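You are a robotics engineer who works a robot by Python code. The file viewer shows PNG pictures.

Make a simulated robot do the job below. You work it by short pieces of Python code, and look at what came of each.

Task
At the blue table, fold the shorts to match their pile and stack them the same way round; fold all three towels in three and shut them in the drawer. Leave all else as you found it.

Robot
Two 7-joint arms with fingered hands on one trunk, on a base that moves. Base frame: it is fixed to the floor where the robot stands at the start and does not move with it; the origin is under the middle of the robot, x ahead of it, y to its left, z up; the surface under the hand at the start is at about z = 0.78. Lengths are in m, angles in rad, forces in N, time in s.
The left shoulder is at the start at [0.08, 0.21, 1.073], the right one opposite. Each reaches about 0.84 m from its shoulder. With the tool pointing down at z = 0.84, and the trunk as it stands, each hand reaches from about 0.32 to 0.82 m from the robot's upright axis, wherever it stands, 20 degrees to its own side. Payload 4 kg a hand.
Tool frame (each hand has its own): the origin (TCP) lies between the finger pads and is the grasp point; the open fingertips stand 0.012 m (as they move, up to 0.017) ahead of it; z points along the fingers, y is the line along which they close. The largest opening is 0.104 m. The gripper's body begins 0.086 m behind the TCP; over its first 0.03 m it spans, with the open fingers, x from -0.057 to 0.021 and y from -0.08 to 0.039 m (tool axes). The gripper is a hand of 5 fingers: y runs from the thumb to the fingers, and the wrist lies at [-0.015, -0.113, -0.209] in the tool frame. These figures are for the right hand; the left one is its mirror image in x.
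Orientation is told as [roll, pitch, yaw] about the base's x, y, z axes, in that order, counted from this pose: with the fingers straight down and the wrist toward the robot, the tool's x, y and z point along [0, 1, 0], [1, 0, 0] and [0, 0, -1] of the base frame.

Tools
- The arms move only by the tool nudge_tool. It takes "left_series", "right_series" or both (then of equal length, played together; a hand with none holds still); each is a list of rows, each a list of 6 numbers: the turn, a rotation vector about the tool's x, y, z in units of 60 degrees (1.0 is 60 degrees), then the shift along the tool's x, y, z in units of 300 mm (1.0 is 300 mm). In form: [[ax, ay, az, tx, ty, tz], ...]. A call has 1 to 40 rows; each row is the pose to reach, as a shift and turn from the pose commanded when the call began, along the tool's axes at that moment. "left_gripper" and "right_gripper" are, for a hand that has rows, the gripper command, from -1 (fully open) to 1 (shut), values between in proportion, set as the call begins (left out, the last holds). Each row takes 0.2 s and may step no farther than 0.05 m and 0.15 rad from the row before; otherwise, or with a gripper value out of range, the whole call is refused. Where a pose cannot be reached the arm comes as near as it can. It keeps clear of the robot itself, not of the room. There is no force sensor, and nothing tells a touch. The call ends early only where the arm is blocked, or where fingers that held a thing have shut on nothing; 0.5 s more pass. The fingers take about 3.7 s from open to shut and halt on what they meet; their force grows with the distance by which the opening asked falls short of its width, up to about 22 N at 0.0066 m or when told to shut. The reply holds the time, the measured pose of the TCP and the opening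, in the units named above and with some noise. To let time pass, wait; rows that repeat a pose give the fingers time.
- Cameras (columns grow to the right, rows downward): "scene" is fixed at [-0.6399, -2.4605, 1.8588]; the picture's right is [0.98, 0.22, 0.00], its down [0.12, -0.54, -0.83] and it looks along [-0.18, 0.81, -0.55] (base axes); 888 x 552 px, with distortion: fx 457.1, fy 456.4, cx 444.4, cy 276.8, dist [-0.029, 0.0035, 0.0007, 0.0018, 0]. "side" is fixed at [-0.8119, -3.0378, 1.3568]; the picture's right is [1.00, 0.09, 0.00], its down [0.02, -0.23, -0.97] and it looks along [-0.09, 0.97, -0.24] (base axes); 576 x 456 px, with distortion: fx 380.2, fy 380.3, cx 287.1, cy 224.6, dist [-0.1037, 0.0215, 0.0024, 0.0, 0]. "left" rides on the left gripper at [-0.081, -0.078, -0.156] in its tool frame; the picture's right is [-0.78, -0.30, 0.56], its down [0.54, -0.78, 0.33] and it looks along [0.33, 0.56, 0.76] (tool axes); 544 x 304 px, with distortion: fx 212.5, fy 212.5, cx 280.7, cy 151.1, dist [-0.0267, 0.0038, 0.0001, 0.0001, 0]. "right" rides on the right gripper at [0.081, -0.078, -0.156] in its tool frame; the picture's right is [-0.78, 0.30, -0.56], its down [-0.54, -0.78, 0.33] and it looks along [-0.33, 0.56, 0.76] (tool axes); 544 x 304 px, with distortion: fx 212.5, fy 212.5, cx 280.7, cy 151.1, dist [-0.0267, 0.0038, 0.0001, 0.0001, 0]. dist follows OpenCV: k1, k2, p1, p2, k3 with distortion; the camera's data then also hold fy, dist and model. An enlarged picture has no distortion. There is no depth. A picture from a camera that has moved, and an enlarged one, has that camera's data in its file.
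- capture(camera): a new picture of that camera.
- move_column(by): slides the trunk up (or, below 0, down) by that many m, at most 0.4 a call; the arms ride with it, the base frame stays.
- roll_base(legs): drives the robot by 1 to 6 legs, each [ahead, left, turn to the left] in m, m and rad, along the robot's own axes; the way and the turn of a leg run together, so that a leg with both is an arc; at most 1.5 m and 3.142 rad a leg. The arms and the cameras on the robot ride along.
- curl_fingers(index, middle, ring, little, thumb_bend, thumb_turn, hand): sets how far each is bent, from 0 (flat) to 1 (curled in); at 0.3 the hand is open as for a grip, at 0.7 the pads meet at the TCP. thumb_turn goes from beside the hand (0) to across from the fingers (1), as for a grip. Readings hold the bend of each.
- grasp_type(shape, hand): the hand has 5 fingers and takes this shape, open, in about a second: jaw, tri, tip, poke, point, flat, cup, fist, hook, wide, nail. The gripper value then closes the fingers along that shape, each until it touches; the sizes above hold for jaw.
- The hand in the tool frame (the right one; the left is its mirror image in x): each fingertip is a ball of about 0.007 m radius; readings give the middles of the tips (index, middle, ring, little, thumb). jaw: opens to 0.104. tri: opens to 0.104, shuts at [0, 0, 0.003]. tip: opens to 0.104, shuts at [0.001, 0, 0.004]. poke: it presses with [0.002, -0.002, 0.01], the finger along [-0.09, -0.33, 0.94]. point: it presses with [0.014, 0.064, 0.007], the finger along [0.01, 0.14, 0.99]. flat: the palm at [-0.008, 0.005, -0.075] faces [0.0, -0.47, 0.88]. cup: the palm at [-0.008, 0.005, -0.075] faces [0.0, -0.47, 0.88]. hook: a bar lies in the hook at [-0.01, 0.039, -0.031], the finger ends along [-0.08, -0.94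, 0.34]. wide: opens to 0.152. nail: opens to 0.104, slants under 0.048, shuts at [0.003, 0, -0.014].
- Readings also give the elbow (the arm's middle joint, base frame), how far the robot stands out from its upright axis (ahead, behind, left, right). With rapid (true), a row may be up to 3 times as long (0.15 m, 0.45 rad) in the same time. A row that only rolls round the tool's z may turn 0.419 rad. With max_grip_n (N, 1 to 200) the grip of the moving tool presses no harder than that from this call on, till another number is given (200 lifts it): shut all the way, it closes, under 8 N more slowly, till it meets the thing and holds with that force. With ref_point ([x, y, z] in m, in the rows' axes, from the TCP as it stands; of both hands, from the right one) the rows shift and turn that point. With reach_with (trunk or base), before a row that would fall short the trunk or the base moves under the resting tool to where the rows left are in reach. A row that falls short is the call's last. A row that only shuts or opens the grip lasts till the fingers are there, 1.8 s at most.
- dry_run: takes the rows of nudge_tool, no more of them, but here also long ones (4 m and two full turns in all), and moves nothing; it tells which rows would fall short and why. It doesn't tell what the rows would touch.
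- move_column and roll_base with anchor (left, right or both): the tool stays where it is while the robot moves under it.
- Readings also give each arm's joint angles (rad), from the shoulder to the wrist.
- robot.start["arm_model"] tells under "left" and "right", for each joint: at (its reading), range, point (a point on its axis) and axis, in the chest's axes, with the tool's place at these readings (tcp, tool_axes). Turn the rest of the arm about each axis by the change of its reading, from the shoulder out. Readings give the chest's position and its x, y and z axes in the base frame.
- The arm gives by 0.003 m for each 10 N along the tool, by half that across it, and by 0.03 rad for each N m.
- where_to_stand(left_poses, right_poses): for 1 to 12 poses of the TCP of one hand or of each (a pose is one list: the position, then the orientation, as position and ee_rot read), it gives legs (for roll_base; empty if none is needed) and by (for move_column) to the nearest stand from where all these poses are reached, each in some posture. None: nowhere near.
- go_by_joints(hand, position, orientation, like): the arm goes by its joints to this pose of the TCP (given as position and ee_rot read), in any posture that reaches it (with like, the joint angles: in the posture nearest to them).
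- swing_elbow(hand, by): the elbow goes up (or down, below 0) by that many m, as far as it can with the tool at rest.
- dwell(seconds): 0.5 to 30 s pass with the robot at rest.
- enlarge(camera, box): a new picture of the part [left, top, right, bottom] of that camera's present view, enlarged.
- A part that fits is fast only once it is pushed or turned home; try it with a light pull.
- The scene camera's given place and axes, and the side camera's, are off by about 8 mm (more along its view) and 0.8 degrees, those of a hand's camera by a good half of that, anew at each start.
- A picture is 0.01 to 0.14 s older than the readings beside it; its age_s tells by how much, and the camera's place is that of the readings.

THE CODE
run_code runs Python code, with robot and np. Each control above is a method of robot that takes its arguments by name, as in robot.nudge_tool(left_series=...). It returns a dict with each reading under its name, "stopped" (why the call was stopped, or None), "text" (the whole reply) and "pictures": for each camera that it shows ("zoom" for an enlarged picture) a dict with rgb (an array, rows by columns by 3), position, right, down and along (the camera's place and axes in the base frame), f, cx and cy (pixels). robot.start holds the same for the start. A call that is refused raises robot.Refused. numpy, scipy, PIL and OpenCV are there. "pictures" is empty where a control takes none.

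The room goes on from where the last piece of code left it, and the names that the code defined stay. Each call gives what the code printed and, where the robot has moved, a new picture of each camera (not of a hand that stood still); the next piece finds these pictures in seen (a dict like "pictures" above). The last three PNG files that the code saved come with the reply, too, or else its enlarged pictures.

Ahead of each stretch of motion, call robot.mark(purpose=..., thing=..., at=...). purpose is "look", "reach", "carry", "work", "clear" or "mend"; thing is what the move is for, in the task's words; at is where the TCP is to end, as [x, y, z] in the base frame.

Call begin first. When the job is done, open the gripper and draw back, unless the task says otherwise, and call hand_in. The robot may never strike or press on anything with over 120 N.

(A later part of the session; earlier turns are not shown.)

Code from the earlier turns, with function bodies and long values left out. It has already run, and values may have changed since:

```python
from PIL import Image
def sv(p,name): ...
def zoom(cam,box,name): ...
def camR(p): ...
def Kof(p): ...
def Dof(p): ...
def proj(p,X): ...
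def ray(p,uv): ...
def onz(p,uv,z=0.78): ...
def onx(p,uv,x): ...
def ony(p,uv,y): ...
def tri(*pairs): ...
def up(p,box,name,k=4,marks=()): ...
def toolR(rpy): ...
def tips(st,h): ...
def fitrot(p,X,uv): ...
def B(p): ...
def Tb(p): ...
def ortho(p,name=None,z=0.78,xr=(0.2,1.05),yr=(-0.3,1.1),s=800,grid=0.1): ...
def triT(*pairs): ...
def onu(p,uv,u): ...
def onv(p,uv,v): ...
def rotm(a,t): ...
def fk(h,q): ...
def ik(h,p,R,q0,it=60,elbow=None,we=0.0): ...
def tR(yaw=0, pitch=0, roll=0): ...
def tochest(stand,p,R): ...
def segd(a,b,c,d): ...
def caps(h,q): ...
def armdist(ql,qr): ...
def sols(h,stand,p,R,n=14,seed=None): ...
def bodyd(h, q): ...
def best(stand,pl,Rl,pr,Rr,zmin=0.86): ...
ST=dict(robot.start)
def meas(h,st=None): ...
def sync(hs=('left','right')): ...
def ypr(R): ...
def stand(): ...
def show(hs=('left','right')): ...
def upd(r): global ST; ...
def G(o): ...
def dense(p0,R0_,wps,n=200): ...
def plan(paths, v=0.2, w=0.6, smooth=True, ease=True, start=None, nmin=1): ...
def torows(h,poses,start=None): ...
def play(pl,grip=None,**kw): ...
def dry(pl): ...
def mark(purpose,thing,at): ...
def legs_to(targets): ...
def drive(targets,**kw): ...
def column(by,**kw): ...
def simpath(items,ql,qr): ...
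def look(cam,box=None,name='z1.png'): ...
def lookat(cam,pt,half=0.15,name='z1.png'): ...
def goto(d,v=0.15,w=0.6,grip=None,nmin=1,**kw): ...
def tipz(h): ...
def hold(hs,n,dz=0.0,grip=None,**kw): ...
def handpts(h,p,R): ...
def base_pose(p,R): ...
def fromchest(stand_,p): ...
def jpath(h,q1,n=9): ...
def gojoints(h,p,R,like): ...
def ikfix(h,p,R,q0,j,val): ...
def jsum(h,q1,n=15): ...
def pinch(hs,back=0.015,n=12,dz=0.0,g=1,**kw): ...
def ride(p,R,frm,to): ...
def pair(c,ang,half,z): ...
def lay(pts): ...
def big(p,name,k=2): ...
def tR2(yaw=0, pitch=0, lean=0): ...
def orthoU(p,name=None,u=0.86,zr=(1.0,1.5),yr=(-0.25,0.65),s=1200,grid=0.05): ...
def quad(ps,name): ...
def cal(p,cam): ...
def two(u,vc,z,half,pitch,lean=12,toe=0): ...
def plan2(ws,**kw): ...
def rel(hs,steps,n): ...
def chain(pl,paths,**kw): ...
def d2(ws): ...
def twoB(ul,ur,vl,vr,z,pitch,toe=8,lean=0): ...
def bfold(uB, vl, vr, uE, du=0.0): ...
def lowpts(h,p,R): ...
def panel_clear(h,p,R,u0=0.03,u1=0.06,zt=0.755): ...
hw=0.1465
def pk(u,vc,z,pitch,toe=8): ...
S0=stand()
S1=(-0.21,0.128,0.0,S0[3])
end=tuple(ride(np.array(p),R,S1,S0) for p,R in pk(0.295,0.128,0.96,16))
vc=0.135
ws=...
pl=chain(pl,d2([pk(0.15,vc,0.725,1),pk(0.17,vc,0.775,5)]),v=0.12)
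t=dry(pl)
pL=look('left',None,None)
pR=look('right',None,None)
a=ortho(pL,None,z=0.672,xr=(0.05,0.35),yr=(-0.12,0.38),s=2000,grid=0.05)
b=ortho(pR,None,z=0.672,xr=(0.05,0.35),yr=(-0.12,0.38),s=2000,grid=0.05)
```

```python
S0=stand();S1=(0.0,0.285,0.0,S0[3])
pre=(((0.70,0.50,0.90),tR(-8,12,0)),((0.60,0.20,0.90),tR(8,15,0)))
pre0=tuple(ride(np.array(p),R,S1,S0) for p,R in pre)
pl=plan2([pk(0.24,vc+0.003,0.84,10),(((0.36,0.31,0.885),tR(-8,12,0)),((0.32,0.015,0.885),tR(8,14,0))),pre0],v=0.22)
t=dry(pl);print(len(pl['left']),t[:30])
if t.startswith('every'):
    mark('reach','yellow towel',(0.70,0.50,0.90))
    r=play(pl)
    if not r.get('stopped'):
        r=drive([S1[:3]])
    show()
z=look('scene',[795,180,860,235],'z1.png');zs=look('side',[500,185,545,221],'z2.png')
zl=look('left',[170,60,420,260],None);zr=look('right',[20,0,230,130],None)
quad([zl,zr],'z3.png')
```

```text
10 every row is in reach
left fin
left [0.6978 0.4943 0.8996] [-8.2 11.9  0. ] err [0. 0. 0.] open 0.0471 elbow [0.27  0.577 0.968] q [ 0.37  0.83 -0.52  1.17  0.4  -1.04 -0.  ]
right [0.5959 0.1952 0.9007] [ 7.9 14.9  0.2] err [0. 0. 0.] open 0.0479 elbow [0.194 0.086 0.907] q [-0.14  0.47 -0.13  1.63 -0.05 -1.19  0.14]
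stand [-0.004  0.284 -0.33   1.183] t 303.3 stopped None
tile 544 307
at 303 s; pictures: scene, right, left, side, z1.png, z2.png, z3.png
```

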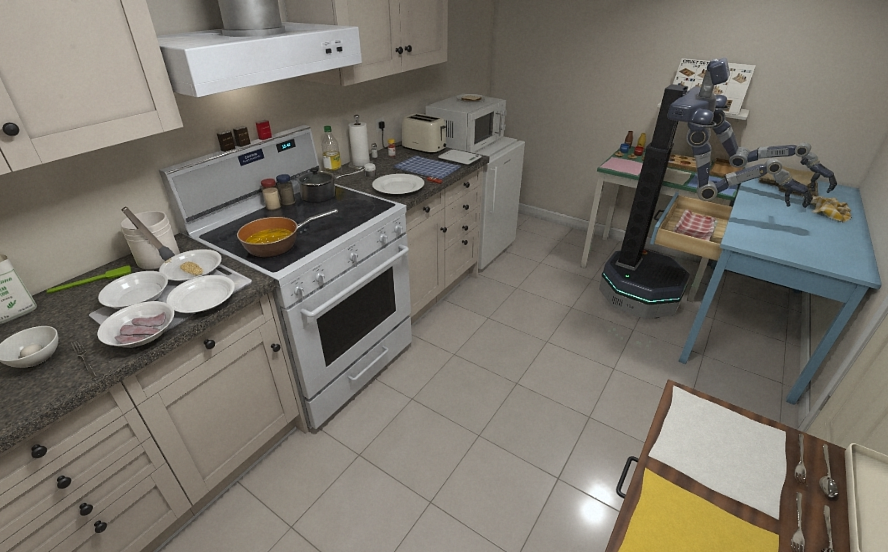

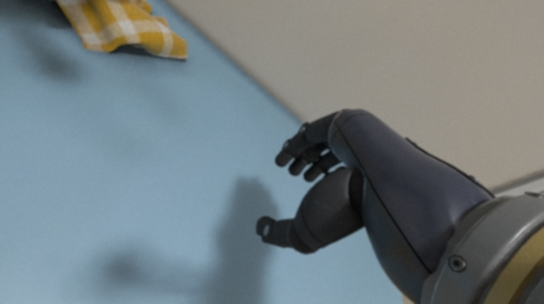

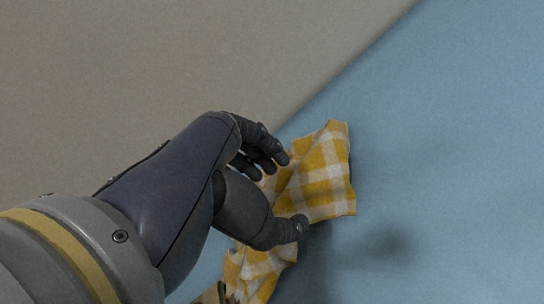

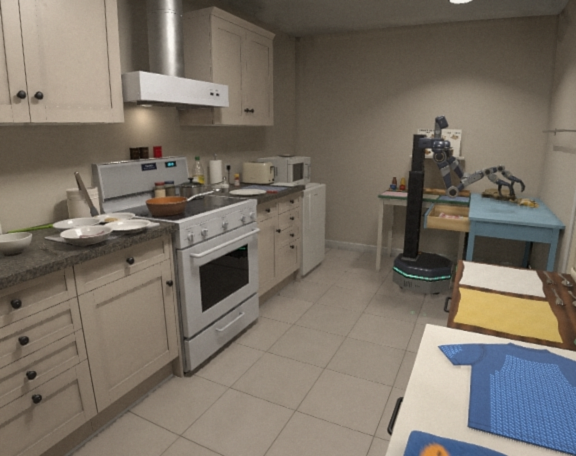

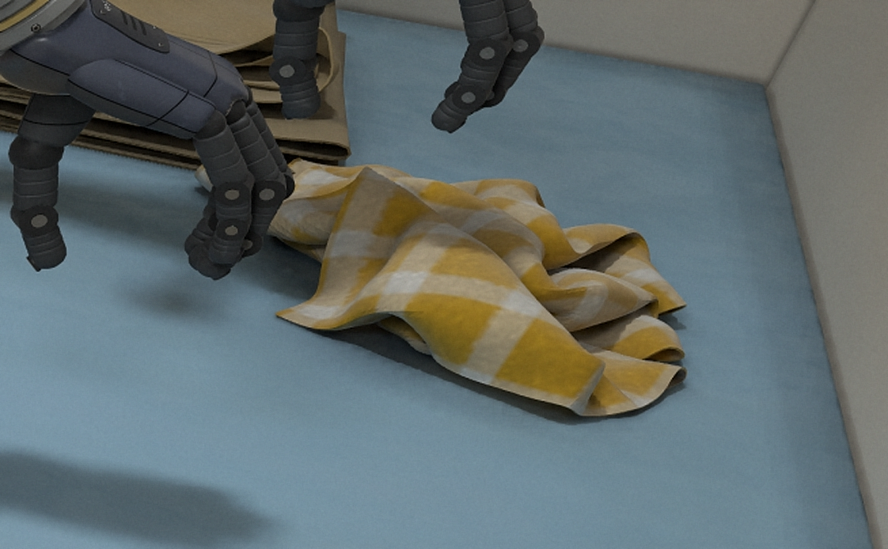

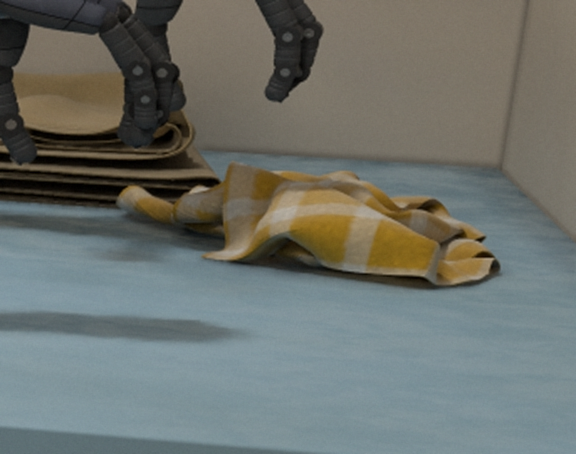

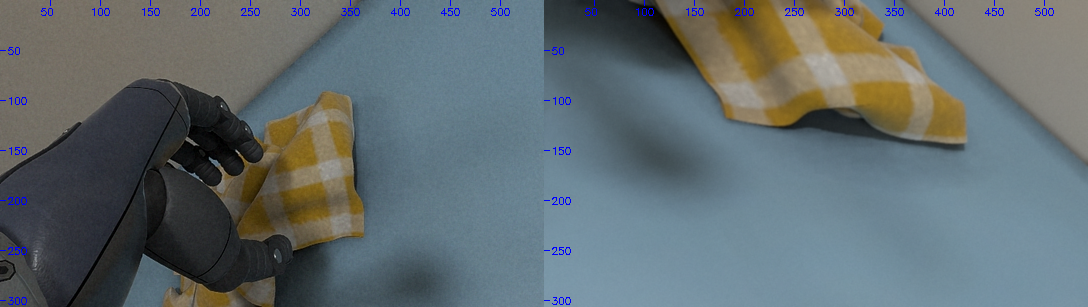

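```python
wl=[((0.64,0.56,0.92),tR(-12,16,0)),((0.56,0.62,0.95),tR(-15,22,0))]
wr=[((0.66,0.31,0.895),tR(20,12,0)),((0.705,0.43,0.885),tR(32,8,0))]
pl=plan({'left':wl,'right':wr},v=0.2)
t=dry(pl);print(len(pl['left']),t[:30])
ql=np.array(ST['left_joint angles']);qr=np.array(ST['right_joint angles'])
items=[(stand(),*pl['left'][i],*pl['right'][i]) for i in range(len(pl['left']))]
for w in [((0.72,0.465,0.79),tR(40,2,0)),((0.735,0.48,0.79),tR(40,2,0)),((0.70,0.42,1.0),tR(25,25,0)),((0.66,0.32,1.3),tR(15,55,0))]:
    items.append((stand(),*pl['left'][-1],np.array(w[0]),w[1]))
simpath(items,ql,qr)
```

```text
8 every row is in reach
left fin
[0.69 0.5  0.9 ] [0.61 0.21 0.9 ] err 0.000 0.000 arm 0.132 body 0.276 elz 0.97 0.91 [ 0.4  0.8 -0.5  1.2  0.4 -1.  -0. ] [-0.2  0.5 -0.1  1.5 -0.  -1.2  0.1]
[0.68 0.52 0.91] [0.63 0.24 0.9 ] err 0.000 0.000 arm 0.115 body 0.276 elz 0.96 0.93 [ 0.5  0.8 -0.5  1.3  0.5 -1.1 -0.1] [-0.2  0.6 -0.2  1.4 -0.  -1.1  0.1]
[0.66 0.54 0.91] [0.64 0.28 0.9 ] err 0.000 0.000 arm 0.103 body 0.275 elz 0.95 0.94 [ 0.5  0.7 -0.5  1.3  0.5 -1.1 -0.2] [-0.2  0.7 -0.2  1.3  0.  -1.1  0.1]
[0.64 0.56 0.92] [0.66 0.31 0.9 ] err 0.000 0.000 arm 0.099 body 0.273 elz 0.94 0.96 [ 0.6  0.7 -0.5  1.4  0.6 -1.1 -0.3] [-0.3  0.8 -0.2  1.1  0.1 -1.   0.1]
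[0.62 0.58 0.93] [0.67 0.34 0.89] err 0.000 0.000 arm 0.103 body 0.270 elz 0.93 0.98 [ 0.7  0.7 -0.5  1.5  0.6 -1.2 -0.3] [-0.3  0.9 -0.2  0.9  0.1 -1.   0.1]
[0.6  0.59 0.94] [0.69 0.38 0.89] err 0.000 0.000 arm 0.117 body 0.266 elz 0.93 1.01 [ 0.7  0.6 -0.5  1.6  0.7 -1.2 -0.4] [-0.4  1.  -0.2  0.7  0.2 -0.9  0. ]
[0.57 0.61 0.95] [0.7  0.41 0.89] err 0.000 0.000 arm 0.134 body 0.261 elz 0.92 1.05 [ 0.8  0.6 -0.4  1.6  0.8 -1.2 -0.5] [-0.4  1.2 -0.2  0.4  0.2 -0.8 -0. ]
[0.56 0.62 0.95] [0.7  0.43 0.88] err 0.000 0.000 arm 0.131 body 0.259 elz 0.92 1.09 [ 0.9  0.5 -0.4  1.7  0.8 -1.3 -0.5] [-0.5  1.3 -0.2  0.2  0.3 -0.7 -0.1]
[0.56 0.62 0.95] [0.72 0.46 0.79] err 0.000 0.064 arm 0.127 body 0.259 elz 0.92 1.05 [ 0.9  0.5 -0.4  1.7  0.8 -1.3 -0.5] [-0.5  1.2 -0.3  0.2  0.4 -0.6 -0.3]
[0.56 0.62 0.95] [0.74 0.48 0.79] err 0.000 0.081 arm 0.121 body 0.259 elz 0.92 1.06 [ 0.9  0.5 -0.4  1.7  0.8 -1.3 -0.5] [-0.5  1.2 -0.5  0.2  0.6 -0.5 -0.2]
[0.56 0.62 0.95] [0.7  0.42 1.  ] err 0.000 0.000 arm 0.135 body 0.259 elz 0.92 1.04 [ 0.9  0.5 -0.4  1.7  0.8 -1.3 -0.5] [-0.3  1.1 -0.6  0.9  0.2 -0.8  0.4]
[0.56 0.62 0.95] [0.66 0.32 1.3 ] err 0.000 0.000 arm 0.287 body 0.259 elz 0.92 1.08 [ 0.9  0.5 -0.4  1.7  0.8 -1.3 -0.5] [-0.1  1.3 -0.5  1.4 -0.  -1.1  0.5]
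at 303 s; pictures: scene, side
```

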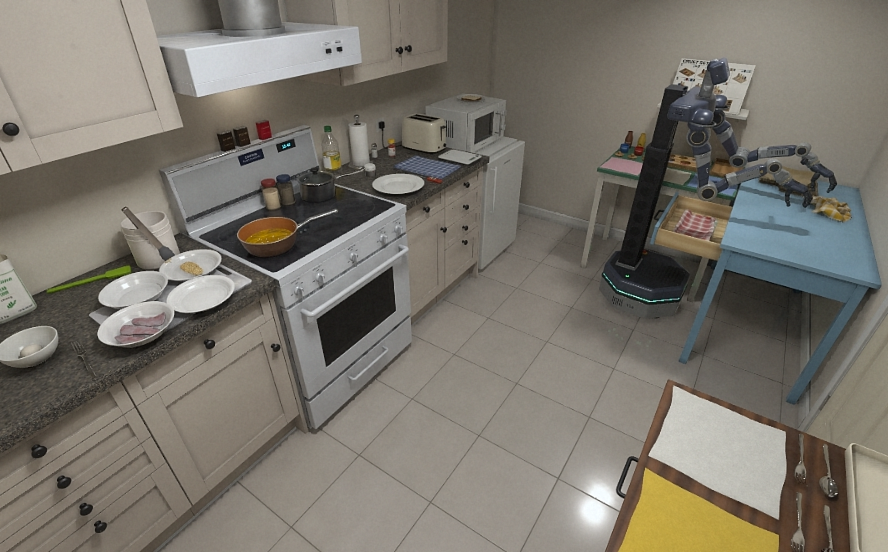

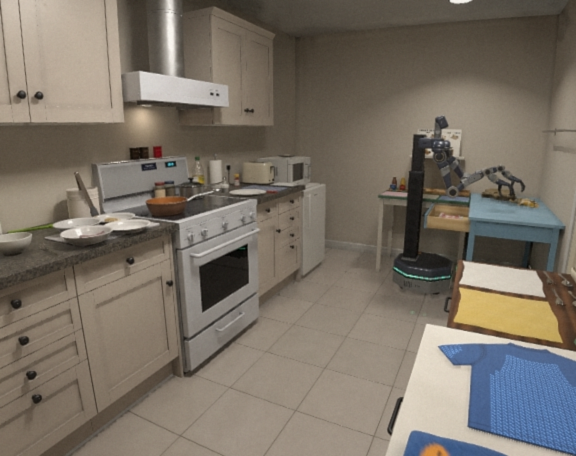

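```python
S0=stand();S1=(0.005,0.284,22.0,S0[3])
preR=(np.array([0.70,0.435,0.885]),tR(32,9,0));preL=(np.array([0.43,0.66,0.96]),tR(14,22,0))
l0=ride(*preL,S1,S0);r0=ride(*preR,S1,S0)
pl=plan({'left':[l0],'right':[r0]},v=0.2)
t=dry(pl);print(len(pl['left']),t[:30],l0[0].round(3),r0[0].round(3))
items=[(S0,*pl['left'][i],*pl['right'][i]) for i in range(0,len(pl['left']),2)]
for w in [preR,((0.72,0.465,0.79),tR(42,4,0)),((0.735,0.48,0.79),tR(42,4,0)),((0.70,0.42,1.0),tR(30,25,0)),((0.62,0.40,1.3),tR(30,55,0))]:
    items.append((S1,*preL,np.array(w[0]),w[1]))
simpath(items,ql,qr)
```

```text
6 every row is in reach
left fin [0.532 0.47  0.96 ] [0.696 0.16  0.885]
[0.68 0.49 0.91] [0.61 0.19 0.9 ] err 0.000 0.000 arm 0.129 body 0.272 elz 0.96 0.91 [ 0.4  0.8 -0.5  1.2  0.4 -1.1  0. ] [-0.1  0.5 -0.1  1.6 -0.  -1.2  0.1]
[0.61 0.48 0.93] [0.65 0.18 0.89] err 0.000 0.000 arm 0.126 body 0.256 elz 0.93 0.93 [ 0.5  0.6 -0.5  1.6  0.3 -1.2  0. ] [-0.1  0.6 -0.1  1.4  0.  -1.1  0. ]
[0.55 0.47 0.95] [0.69 0.16 0.89] err 0.000 0.000 arm 0.190 body 0.226 elz 0.90 0.96 [ 0.5  0.4 -0.6  1.9  0.3 -1.3  0. ] [-0.1  0.8 -0.1  1.1  0.1 -1.1 -0. ]
[0.43 0.66 0.96] [0.7  0.44 0.88] err 0.000 0.000 arm 0.208 body 0.216 elz 0.90 0.96 [ 0.6  0.4 -0.6  2.   0.2 -1.3  0. ] [-0.1  0.8 -0.1  1.1  0.1 -1.1 -0. ]
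[0.43 0.66 0.96] [0.72 0.46 0.79] err 0.000 0.000 arm 0.210 body 0.216 elz 0.90 1.00 [ 0.6  0.4 -0.6  2.   0.2 -1.3  0. ] [-0.1  1.  -0.1  0.5  0.3 -0.8 -0.3]
[0.43 0.66 0.96] [0.74 0.48 0.79] err 0.000 0.000 arm 0.209 body 0.216 elz 0.90 1.04 [ 0.6  0.4 -0.6  2.   0.2 -1.3  0. ] [-0.1  1.1 -0.1  0.2  0.3 -0.7 -0.4]
[0.43 0.66 0.96] [0.7  0.42 1.  ] err 0.000 0.141 arm 0.244 body 0.216 elz 0.90 1.13 [ 0.6  0.4 -0.6  2.   0.2 -1.3  0. ] [-0.   1.5 -0.2  0.2  0.3 -0.8 -0.2]
[0.43 0.66 0.96] [0.62 0.4  1.3 ] err 0.000 0.428 arm 0.235 body 0.216 elz 0.90 1.13 [ 0.6  0.4 -0.6  2.   0.2 -1.3  0. ] [-0.1  1.5 -0.2  0.2  0.3 -0.8 -0.1]
at 303 s; pictures: scene, side
```

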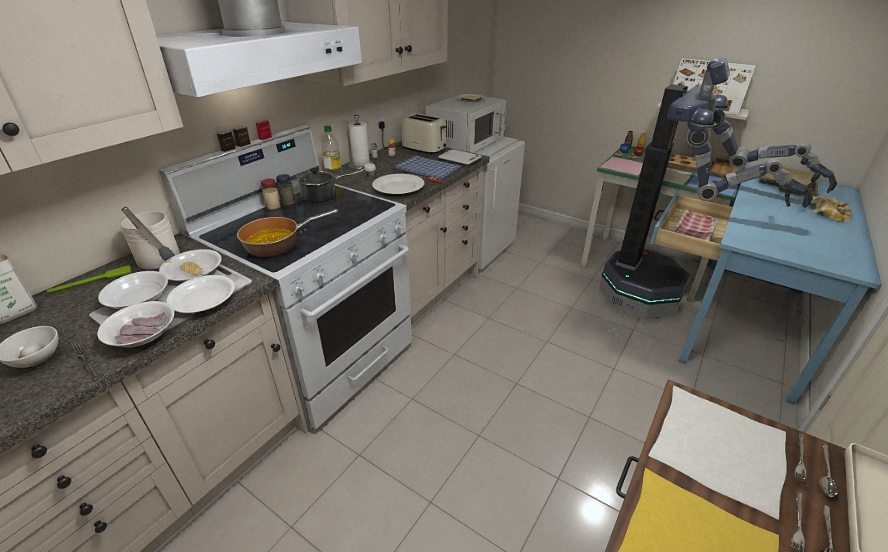

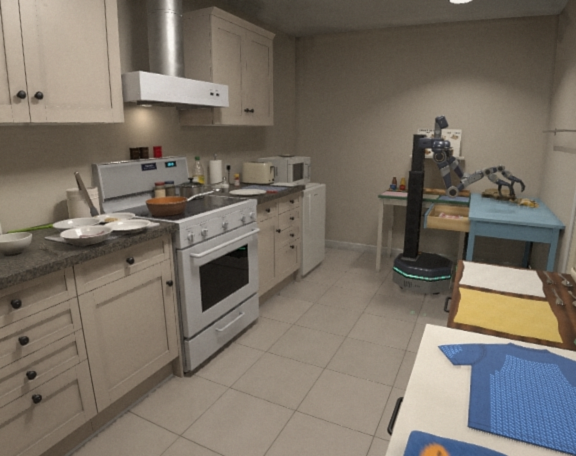

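```python
S0=stand();S1=(-0.002,0.30,25.0,S0[3])
preR=(np.array([0.695,0.44,0.89]),tR(30,10,0));preL=(np.array([0.40,0.68,0.96]),tR(14,22,0))
l0=ride(*preL,S1,S0);r0=ride(*preR,S1,S0)
pl=plan({'left':[l0],'right':[r0]},v=0.2)
t=dry(pl);print(len(pl['left']),t[:30],l0[0].round(3),r0[0].round(3))
if t.startswith('every'):
    mark('reach','yellow towel',(0.695,0.44,0.89))
    r=play(pl,grip={'right':G(0.045)})
    if not r.get('stopped'):
        r=drive([S1[:3]])
    show()
zr=look('right',[60,0,380,240],'z1.png')
pR=look('right',None,None)
ortho(pR,'z2.png',z=0.80,xr=(0.6,0.95),yr=(0.35,0.8),s=2400,grid=0.05)
z=look('scene',[795,180,860,235],'z3.png')
```

```text
6 every row is in reach
left fin [0.522 0.456 0.96 ] [0.685 0.112 0.89 ]
left [0.4004 0.6778 0.9603] [14.1 21.9 -0.3] err [0. 0. 0.] open 0.0471 elbow [0.018 0.593 0.893] q [ 0.54  0.32 -0.55  2.07  0.27 -1.3  -0.03]
right [0.6951 0.4373 0.8901] [30. 10.  0.] err [0. 0. 0.] open 0.0454 elbow [0.332 0.22  0.949] q [ 0.    0.74 -0.06  1.2   0.07 -1.12 -0.03]
stand [-1.000e-03  3.000e-01  2.471e+01  1.183e+00] t 306.8 stopped None
at 307 s; pictures: scene, right, left, side, z1.png, z2.png, z3.png
```

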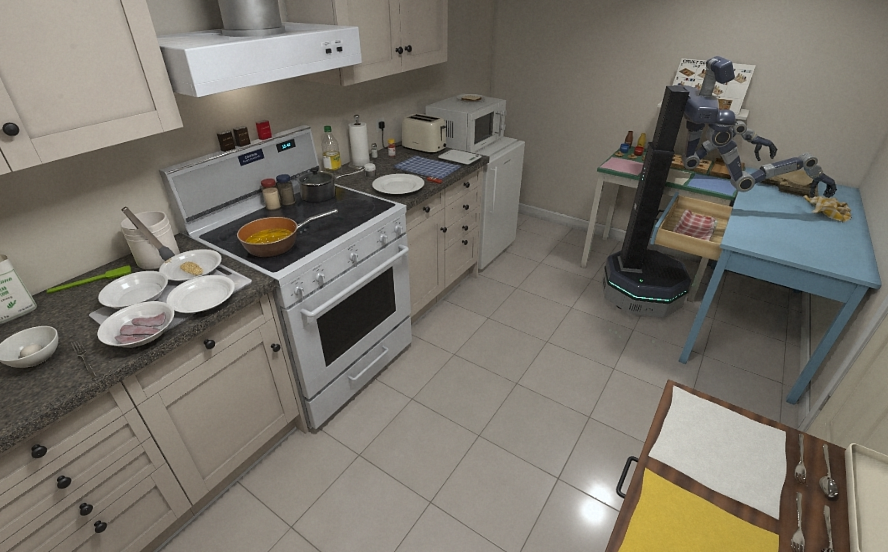

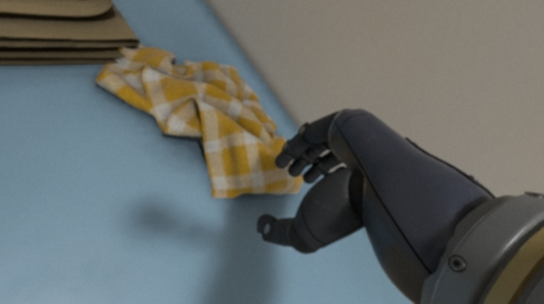

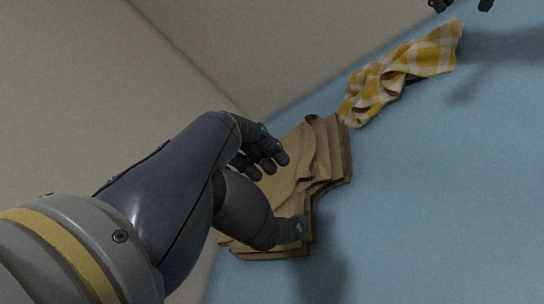

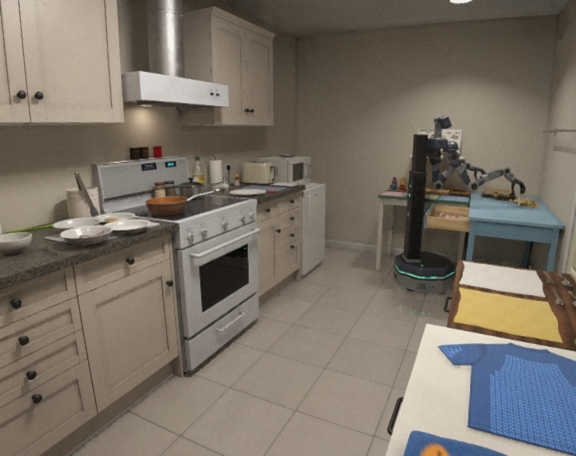

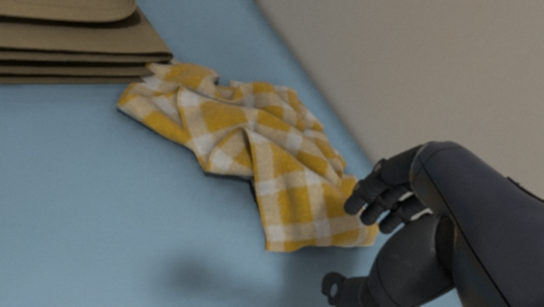

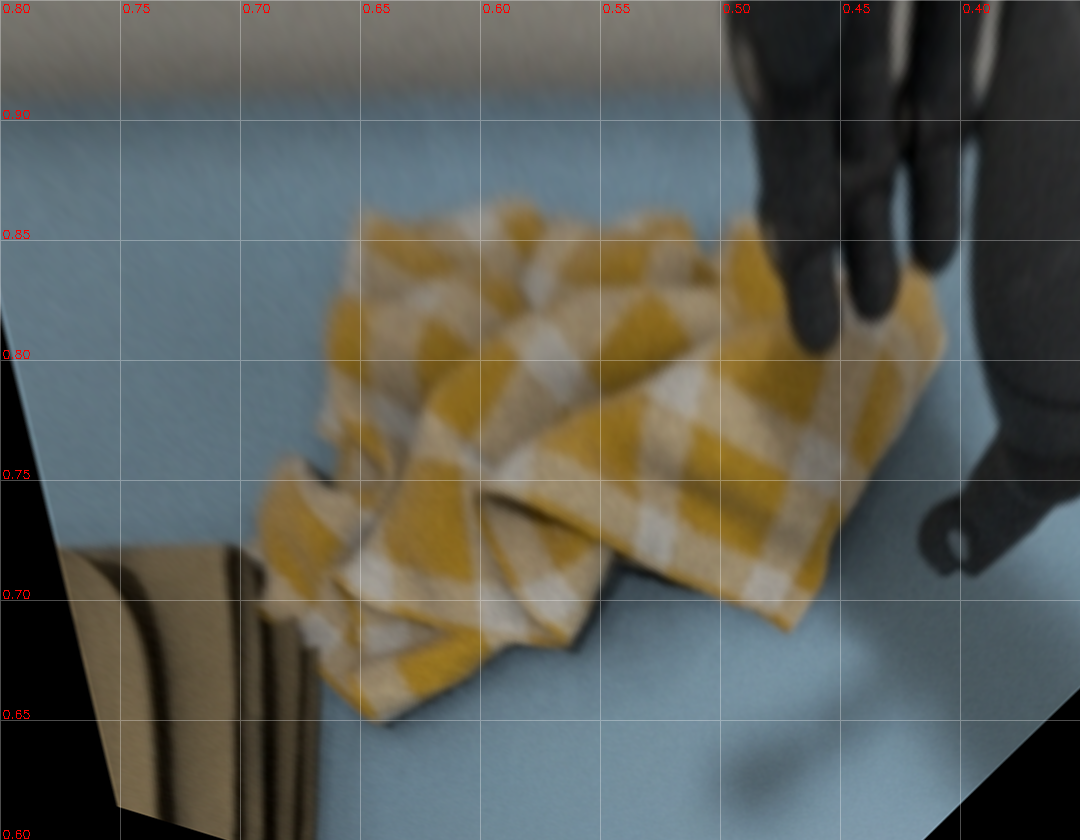

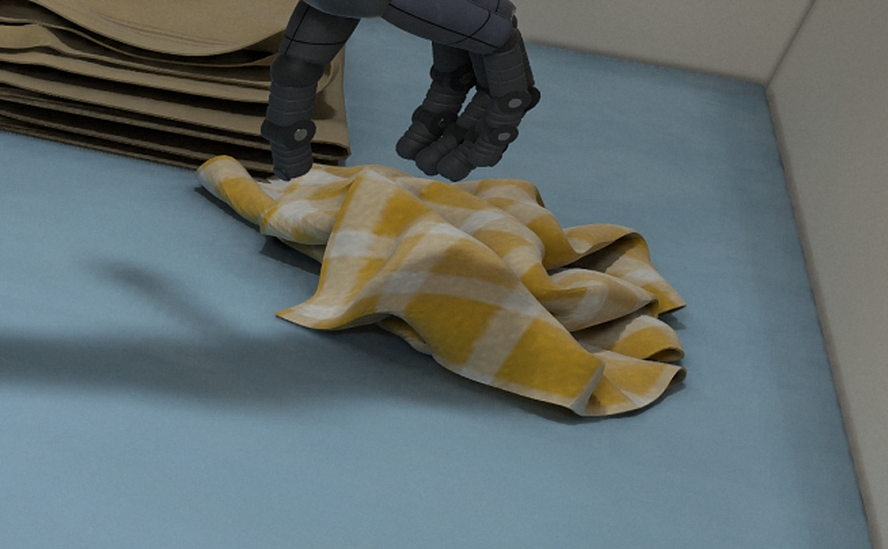

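```python
zr=look('right',[190,110,310,205],'z1.png')
zl=look('left',[380,5,480,95],'z2.png')
zr2=look('right',[85,35,225,150],'z3.png')
print(zr['rgb'].shape,zl['rgb'].shape)
```

```text
(307, 544, 3) (307, 544, 3)
at 307 s; pictures: z1.png, z2.png, z3.png
```

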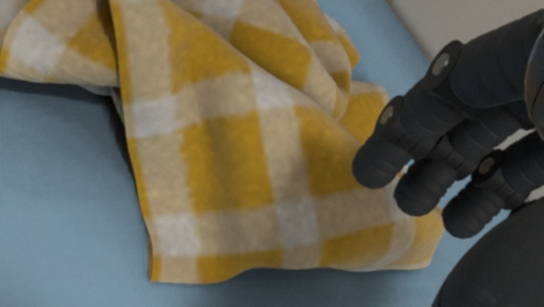

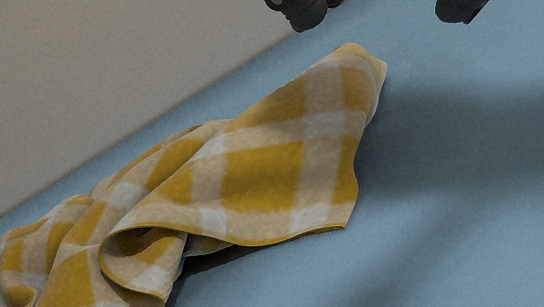

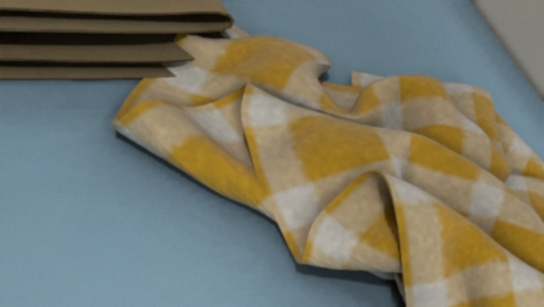

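```python
P={}
for k,a,b in [('C0',(152,281),(346,227)),('S1',(178,235),(310,217)),('S2',(155,118),(213,218)),('T1',(297,221),(325,125)),('U',(272,88),(210,147)),('E2a',(303,268),(364,130)),('far',(429,266),(386,65))]:
    X,r_=triT((zr,a),(zl,b));P[k]=X;print(k,X,r_)
for a,b in [('S1','S2'),('S1','T1'),('T1','U'),('S2','U'),('C0','S1'),('T1','E2a')]: print(a,b,np.linalg.norm(P[a]-P[b]).round(4))
print('scene',triT((z,(277,316)),(zr,(152,281))),triT((z,(277,316)),(zl,(346,227))))
print(Tb(onz(zr,(152,281),0.785)),Tb(onz(zl,(346,227),0.785)),Tb(onz(z,(277,316),0.785)))
```

```text
C0 [0.699 0.474 0.78 ] [0.0022 0.0022]
S1 [0.717 0.483 0.783] [0.0021 0.0021]
S2 [0.722 0.525 0.81 ] [0.0023 0.0023]
T1 [0.746 0.46  0.815] [0.0017 0.0017]
U [0.762 0.51  0.831] [0.0012 0.0012]
E2a [0.748 0.443 0.799] [0.0025 0.0025]
far [0.829 0.403 0.783] [0.0032 0.0032]
S1 S2 0.0502
S1 T1 0.0489
T1 U 0.0549
S2 U 0.0476
C0 S1 0.0203
T1 E2a 0.0234
scene (array([0.706, 0.472, 0.774]), array([0.0045, 0.0045])) (array([0.709, 0.474, 0.775]), array([0.0012, 0.0012]))
[0.69478794 0.4712808  0.785     ] [0.69311103 0.47703558 0.785     ] [0.70627453 0.44802675 0.785     ]
at 307 s; pictures: none, as the robot has not moved
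```

```python
Rq=tR(6,10,0)
pl=plan({'right':[((0.706,0.482,0.845),tR(13,10,0)),((0.7105,0.492,0.815),Rq)]},v=0.1)
pl2=chain(pl,{'right':[((0.7125,0.493,0.794),Rq),((0.722,0.494,0.79),Rq)]})
t=dry(pl2);print(len(pl['right']),t[:30])
if t.startswith('every'):
    mark('reach','yellow towel',(0.7125,0.493,0.794))
    r=play(pl,grip={'right':G(0.034)});show()
zr=look('right',[190,110,360,260],'z1.png')
zl=look('left',[380,5,480,95],'z2.png')
z=look('scene',[800,185,845,225],'z3.png')
print(Tb(tips(ST,'right')).round(3))
```

```text
6 every row is in reach
right fi
left [0.4003 0.6787 0.9602] [14.1 21.9 -0.3] err [-0.1  0.9 -0.1] open 0.0471 elbow [0.019 0.593 0.893] q [ 0.54  0.32 -0.55  2.07  0.27 -1.3  -0.03]
right [0.7103 0.4933 0.815 ] [6.  9.9 0. ] err [-0.2  1.3 -0. ] open 0.0355 elbow [0.334 0.269 0.972] q [-0.21  0.86 -0.08  0.75 -0.46 -0.95  0.75]
stand [-1.000e-03  3.000e-01  2.471e+01  1.183e+00] t 308.4 stopped None
[[0.734 0.502 0.816]
 [0.735 0.485 0.815]
 [0.736 0.468 0.818]
 [0.739 0.454 0.831]
 [0.687 0.49  0.809]]
at 308 s; pictures: scene, right, side, z1.png, z2.png, z3.png
```

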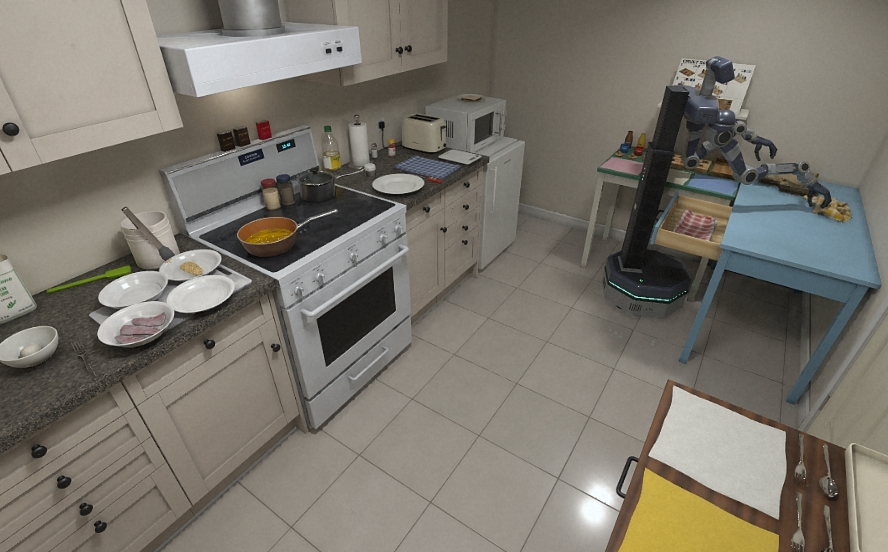

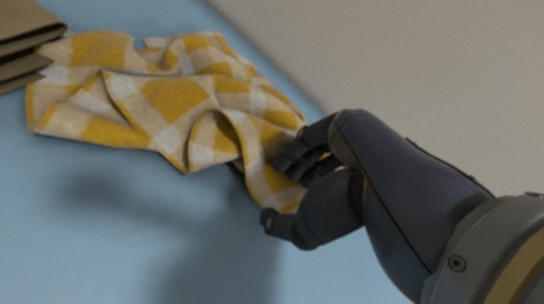

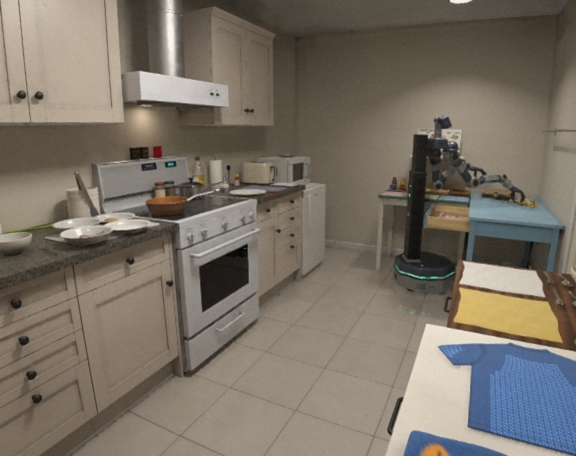

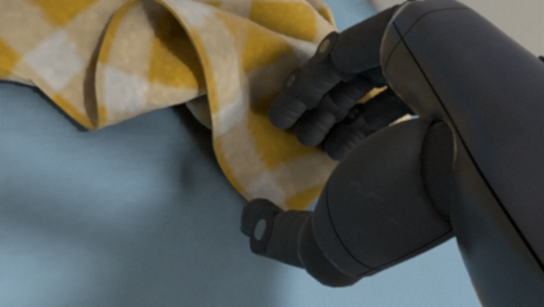

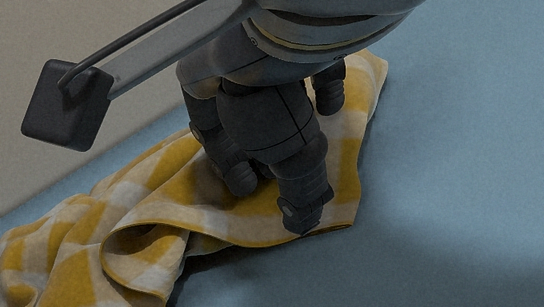

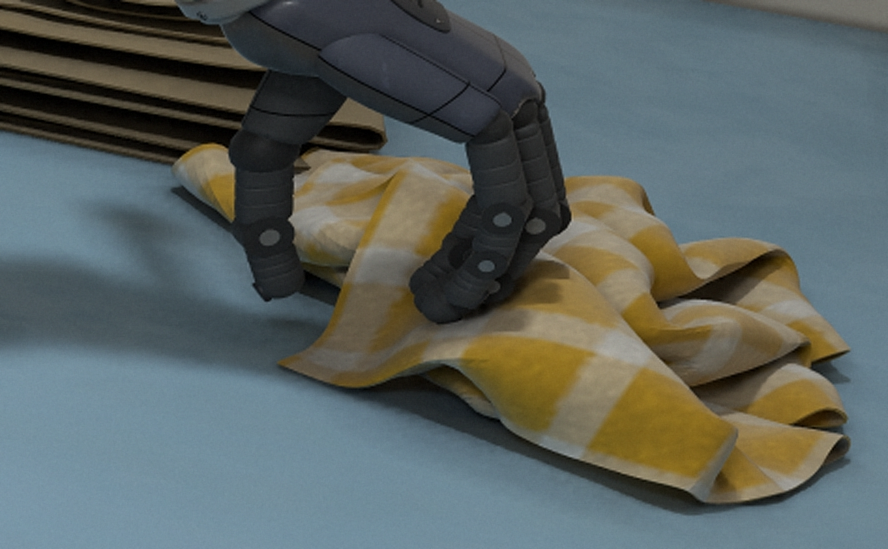

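```python
pl=plan({'right':[((0.709,0.491,0.7945),Rq)]},v=0.05)
r=play(pl);print(tipz('right'))
if not r.get('stopped'):
    r=pinch(['right'],back=-0.005,n=9,dz=-0.004)
show()
zr=look('right',[190,110,360,260],'z1.png')
z=look('scene',[800,185,845,225],'z3.png')
```

```text
[0.7907 0.7904 0.793  0.8063 0.7827]
left [0.3998 0.6786 0.9603] [14.1 22.  -0.3] err [-0.6  0.8  0. ] open 0.0471 elbow [0.019 0.593 0.893] q [ 0.54  0.32 -0.55  2.06  0.27 -1.3  -0.03]
right [0.7134 0.4931 0.7933] [ 6.2 10.1 -0. ] err [-0.5  1.6  2.8] open 0.0 elbow [0.335 0.268 0.974] q [-0.2   0.86 -0.09  0.66 -0.49 -0.87  0.8 ]
stand [-1.000e-03  3.000e-01  2.471e+01  1.183e+00] t 313.3 stopped None
at 313 s; pictures: scene, right, side, z1.png, z3.png
```

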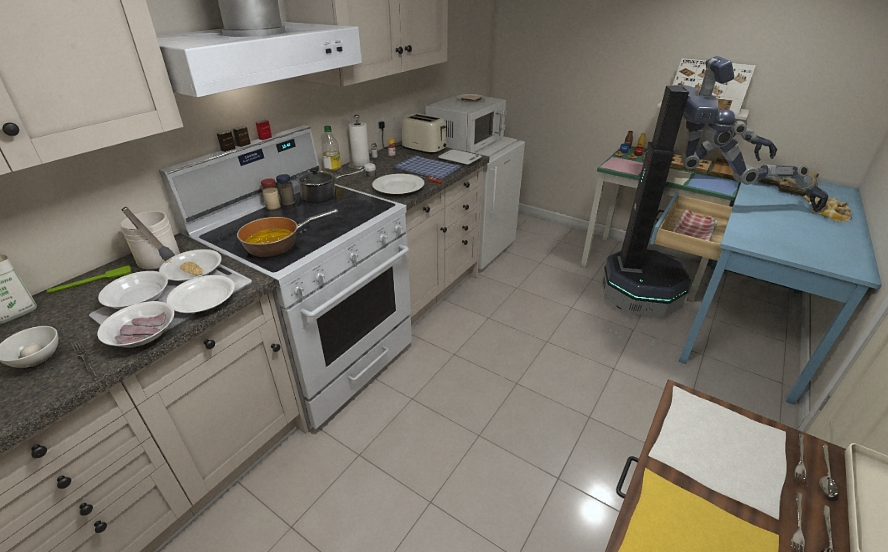

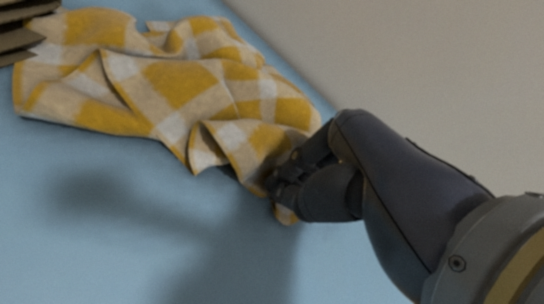

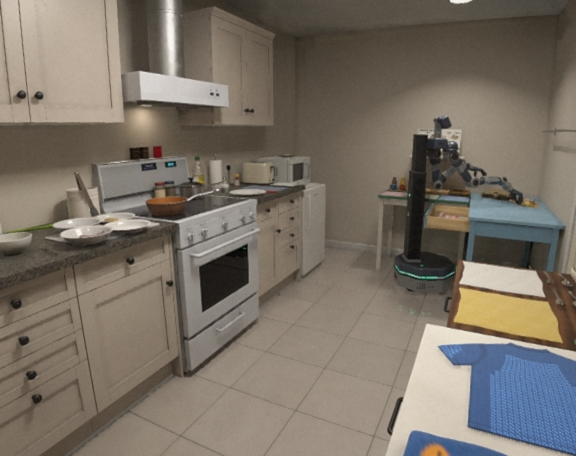

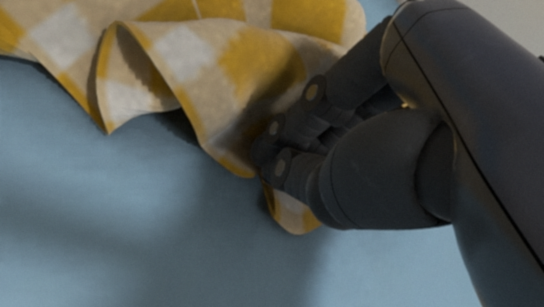

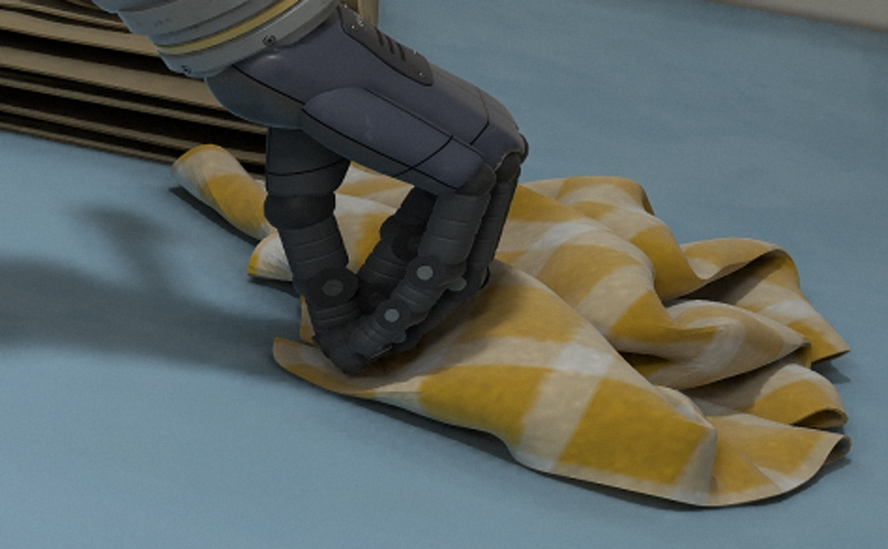

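```python
pl=plan({'right':[((0.712,0.49,0.845),tR(8,12,0))]},v=0.08)
mark('carry','yellow towel',(0.62,0.3,1.3))
r=play(pl);show()
zr=look('right',[190,110,360,260],'z1.png')
z=look('scene',[800,178,845,218],'z3.png')
```

```text
left [0.4004 0.6788 0.9602] [14.1 21.9 -0.3] err [-0.1  0.9 -0.1] open 0.0471 elbow [0.019 0.593 0.893] q [ 0.54  0.32 -0.55  2.07  0.27 -1.3  -0.03]
right [0.7122 0.4905 0.8448] [ 7.9 12.2 -0.2] err [ 0.2  0.5 -0.2] open 0.0 elbow [0.331 0.265 0.968] q [-0.19  0.84 -0.08  0.86 -0.44 -0.98  0.68]
stand [-1.000e-03  3.000e-01  2.471e+01  1.183e+00] t 314.9 stopped None
at 315 s; pictures: scene, right, side, z1.png, z3.png
```

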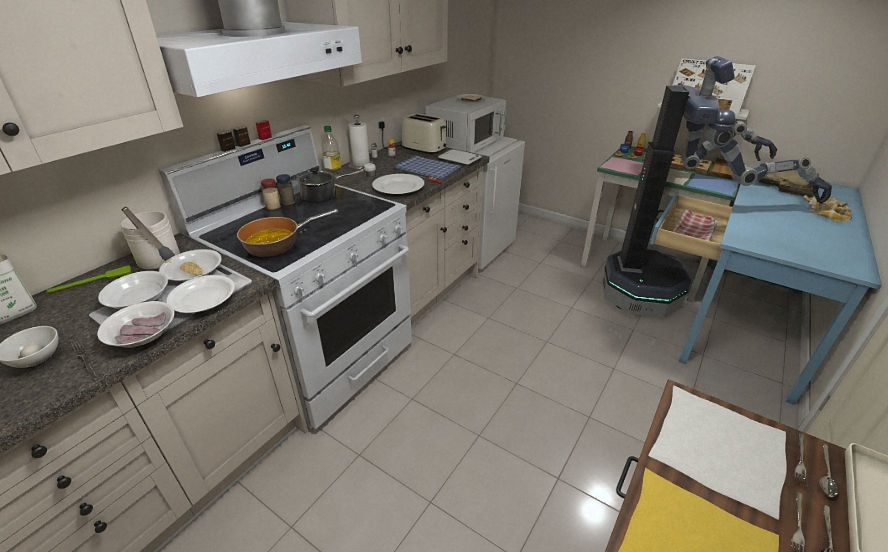

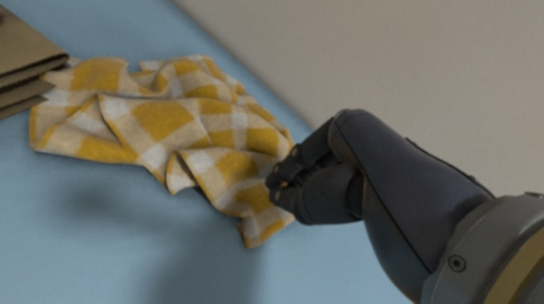

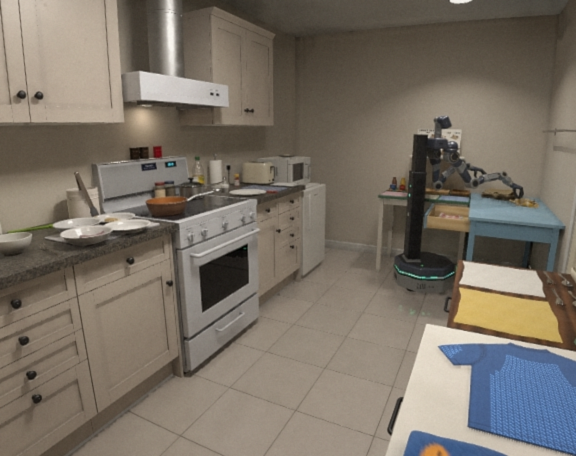

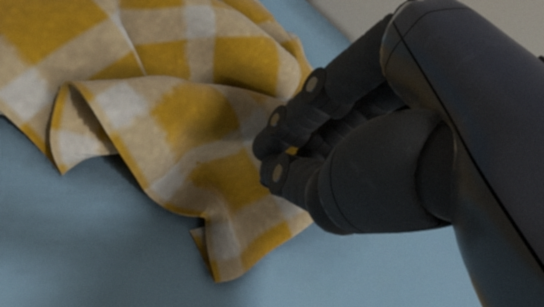

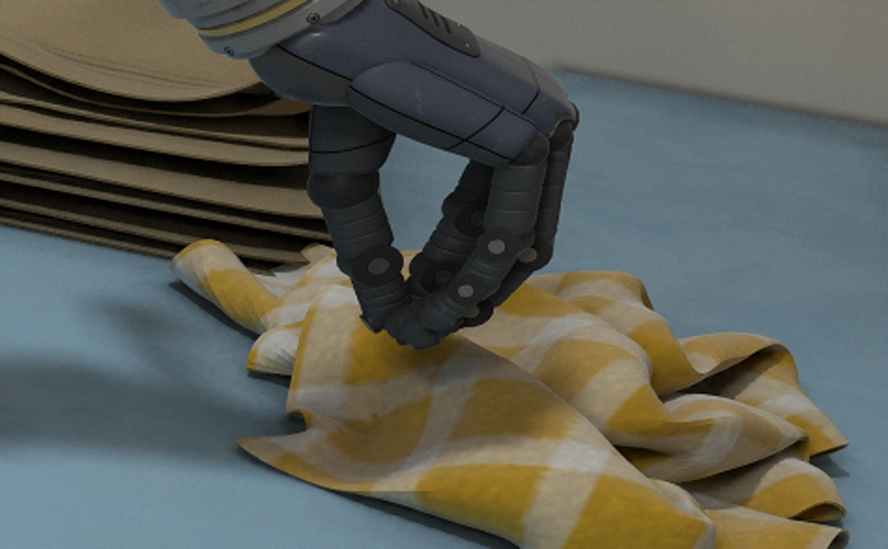

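```python
pR=look('right',None,None)
ortho(pR,'z2.png',z=0.785,xr=(0.65,0.82),yr=(0.38,0.62),s=4000,grid=0.02)
zl=look('left',[380,5,480,95],'z1.png')
for k,px in [('C0',(216,281)),('tuck',(191,232)),('notch',(205,218)),('hem2',(147,192)),('E2',(310,226))]:
    print(k,Tb(onz(zr,px,0.784)).round(3))
ortho(z,'z3.png',z=0.785,xr=(0.65,0.82),yr=(0.38,0.62),s=4000,grid=0.02)
```

```text
C0 [0.681 0.472 0.784]
tuck [0.695 0.495 0.784]
notch [0.705 0.491 0.784]
hem2 [0.699 0.524 0.784]
E2 [0.74  0.429 0.784]
at 315 s; pictures: z2.png, z1.png, z3.png
```

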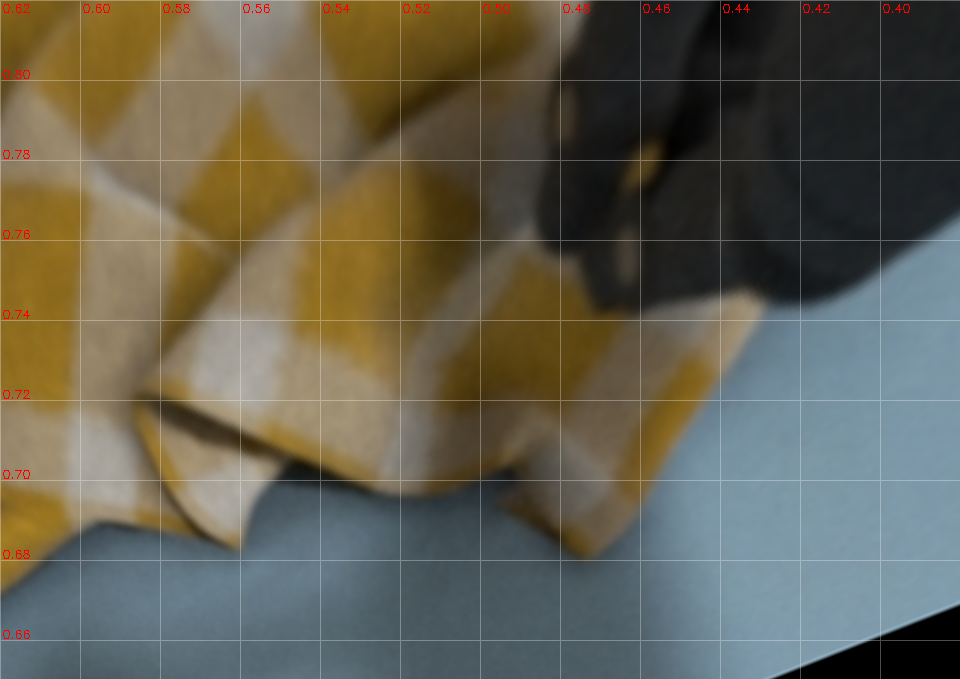

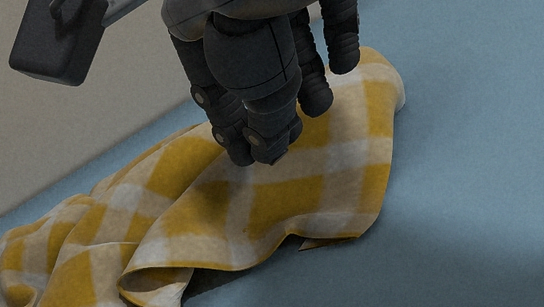

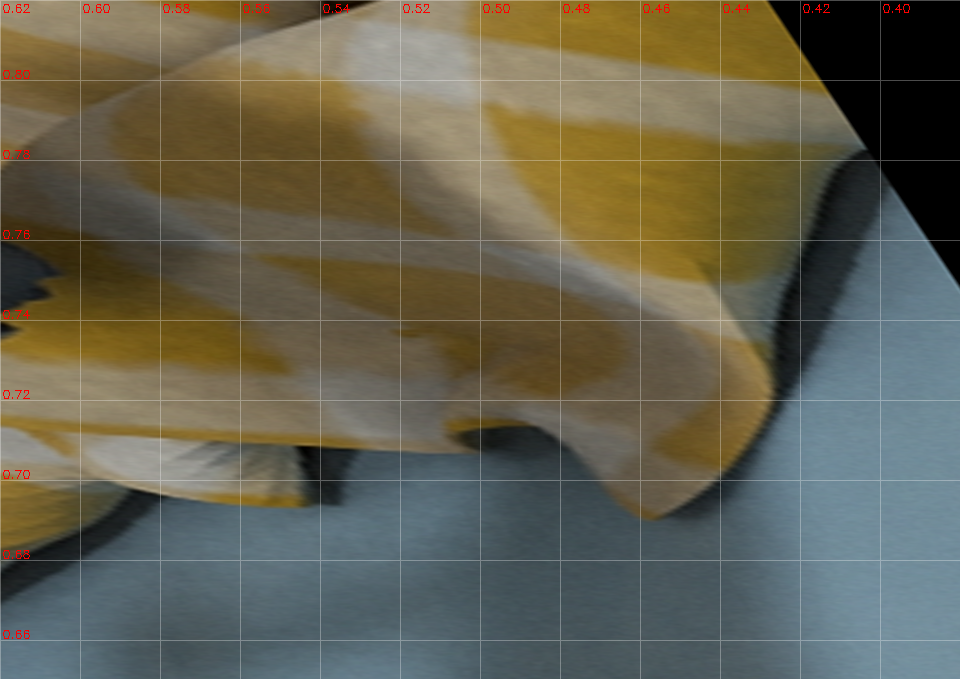

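```python
Rq=tR(10,1.5,0)
pl=plan({'right':[((0.703,0.482,0.838),tR(10,5,0)),((0.702,0.4815,0.815),Rq),((0.702,0.4815,0.7905),Rq)]},v=0.045)
pl2=chain(pl,{'right':[((0.712,0.483,0.7905),Rq)]})
t=dry(pl2);print(len(pl['right']),t[:30])
if t.startswith('every'):
    mark('mend','yellow towel',(0.702,0.4815,0.7905))
    r=play(pl,grip={'right':G(0.041)});show();print(Tb(tips(ST,'right')).round(3))
    if not r.get('stopped'):
        r=pinch(['right'],back=-0.008,n=10);show()
zr=look('right',[190,110,360,260],'z1.png')
z=look('scene',[800,185,845,225],'z3.png')
```

```text
8 every row is in reach
right fi
left [0.3998 0.6786 0.9604] [14.1 22.  -0.3] err [-0.6  0.7  0.1] open 0.0471 elbow [0.019 0.593 0.893] q [ 0.54  0.32 -0.55  2.07  0.27 -1.3  -0.03]
right [0.702  0.4823 0.7934] [10.1  1.6 -0.1] err [-0.   0.8  2.9] open 0.0405 elbow [0.343 0.269 0.98 ] q [-0.17  0.9  -0.04  0.68 -0.31 -0.97  0.56]
stand [-1.000e-03  3.000e-01  2.471e+01  1.183e+00] t 317.3 stopped None
[[0.727 0.493 0.791]
 [0.732 0.477 0.79 ]
 [0.735 0.459 0.794]
 [0.738 0.445 0.807]
 [0.673 0.478 0.79 ]]
left [0.3999 0.6788 0.9603] [14.1 21.9 -0.3] err [-0.5  1.   0. ] open 0.0471 elbow [0.019 0.594 0.893] q [ 0.54  0.32 -0.55  2.06  0.27 -1.3  -0.03]
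right [0.71   0.4845 0.7937] [10.1  1.7 -0.1] err [0.1 1.6 3.2] open 0.0 elbow [0.35  0.271 0.989] q [-0.17  0.93 -0.04  0.61 -0.31 -0.95  0.56]
stand [-1.000e-03  3.000e-01  2.471e+01  1.183e+00] t 321.6 stopped None
at 322 s; pictures: scene, right, side, z1.png, z3.png
```

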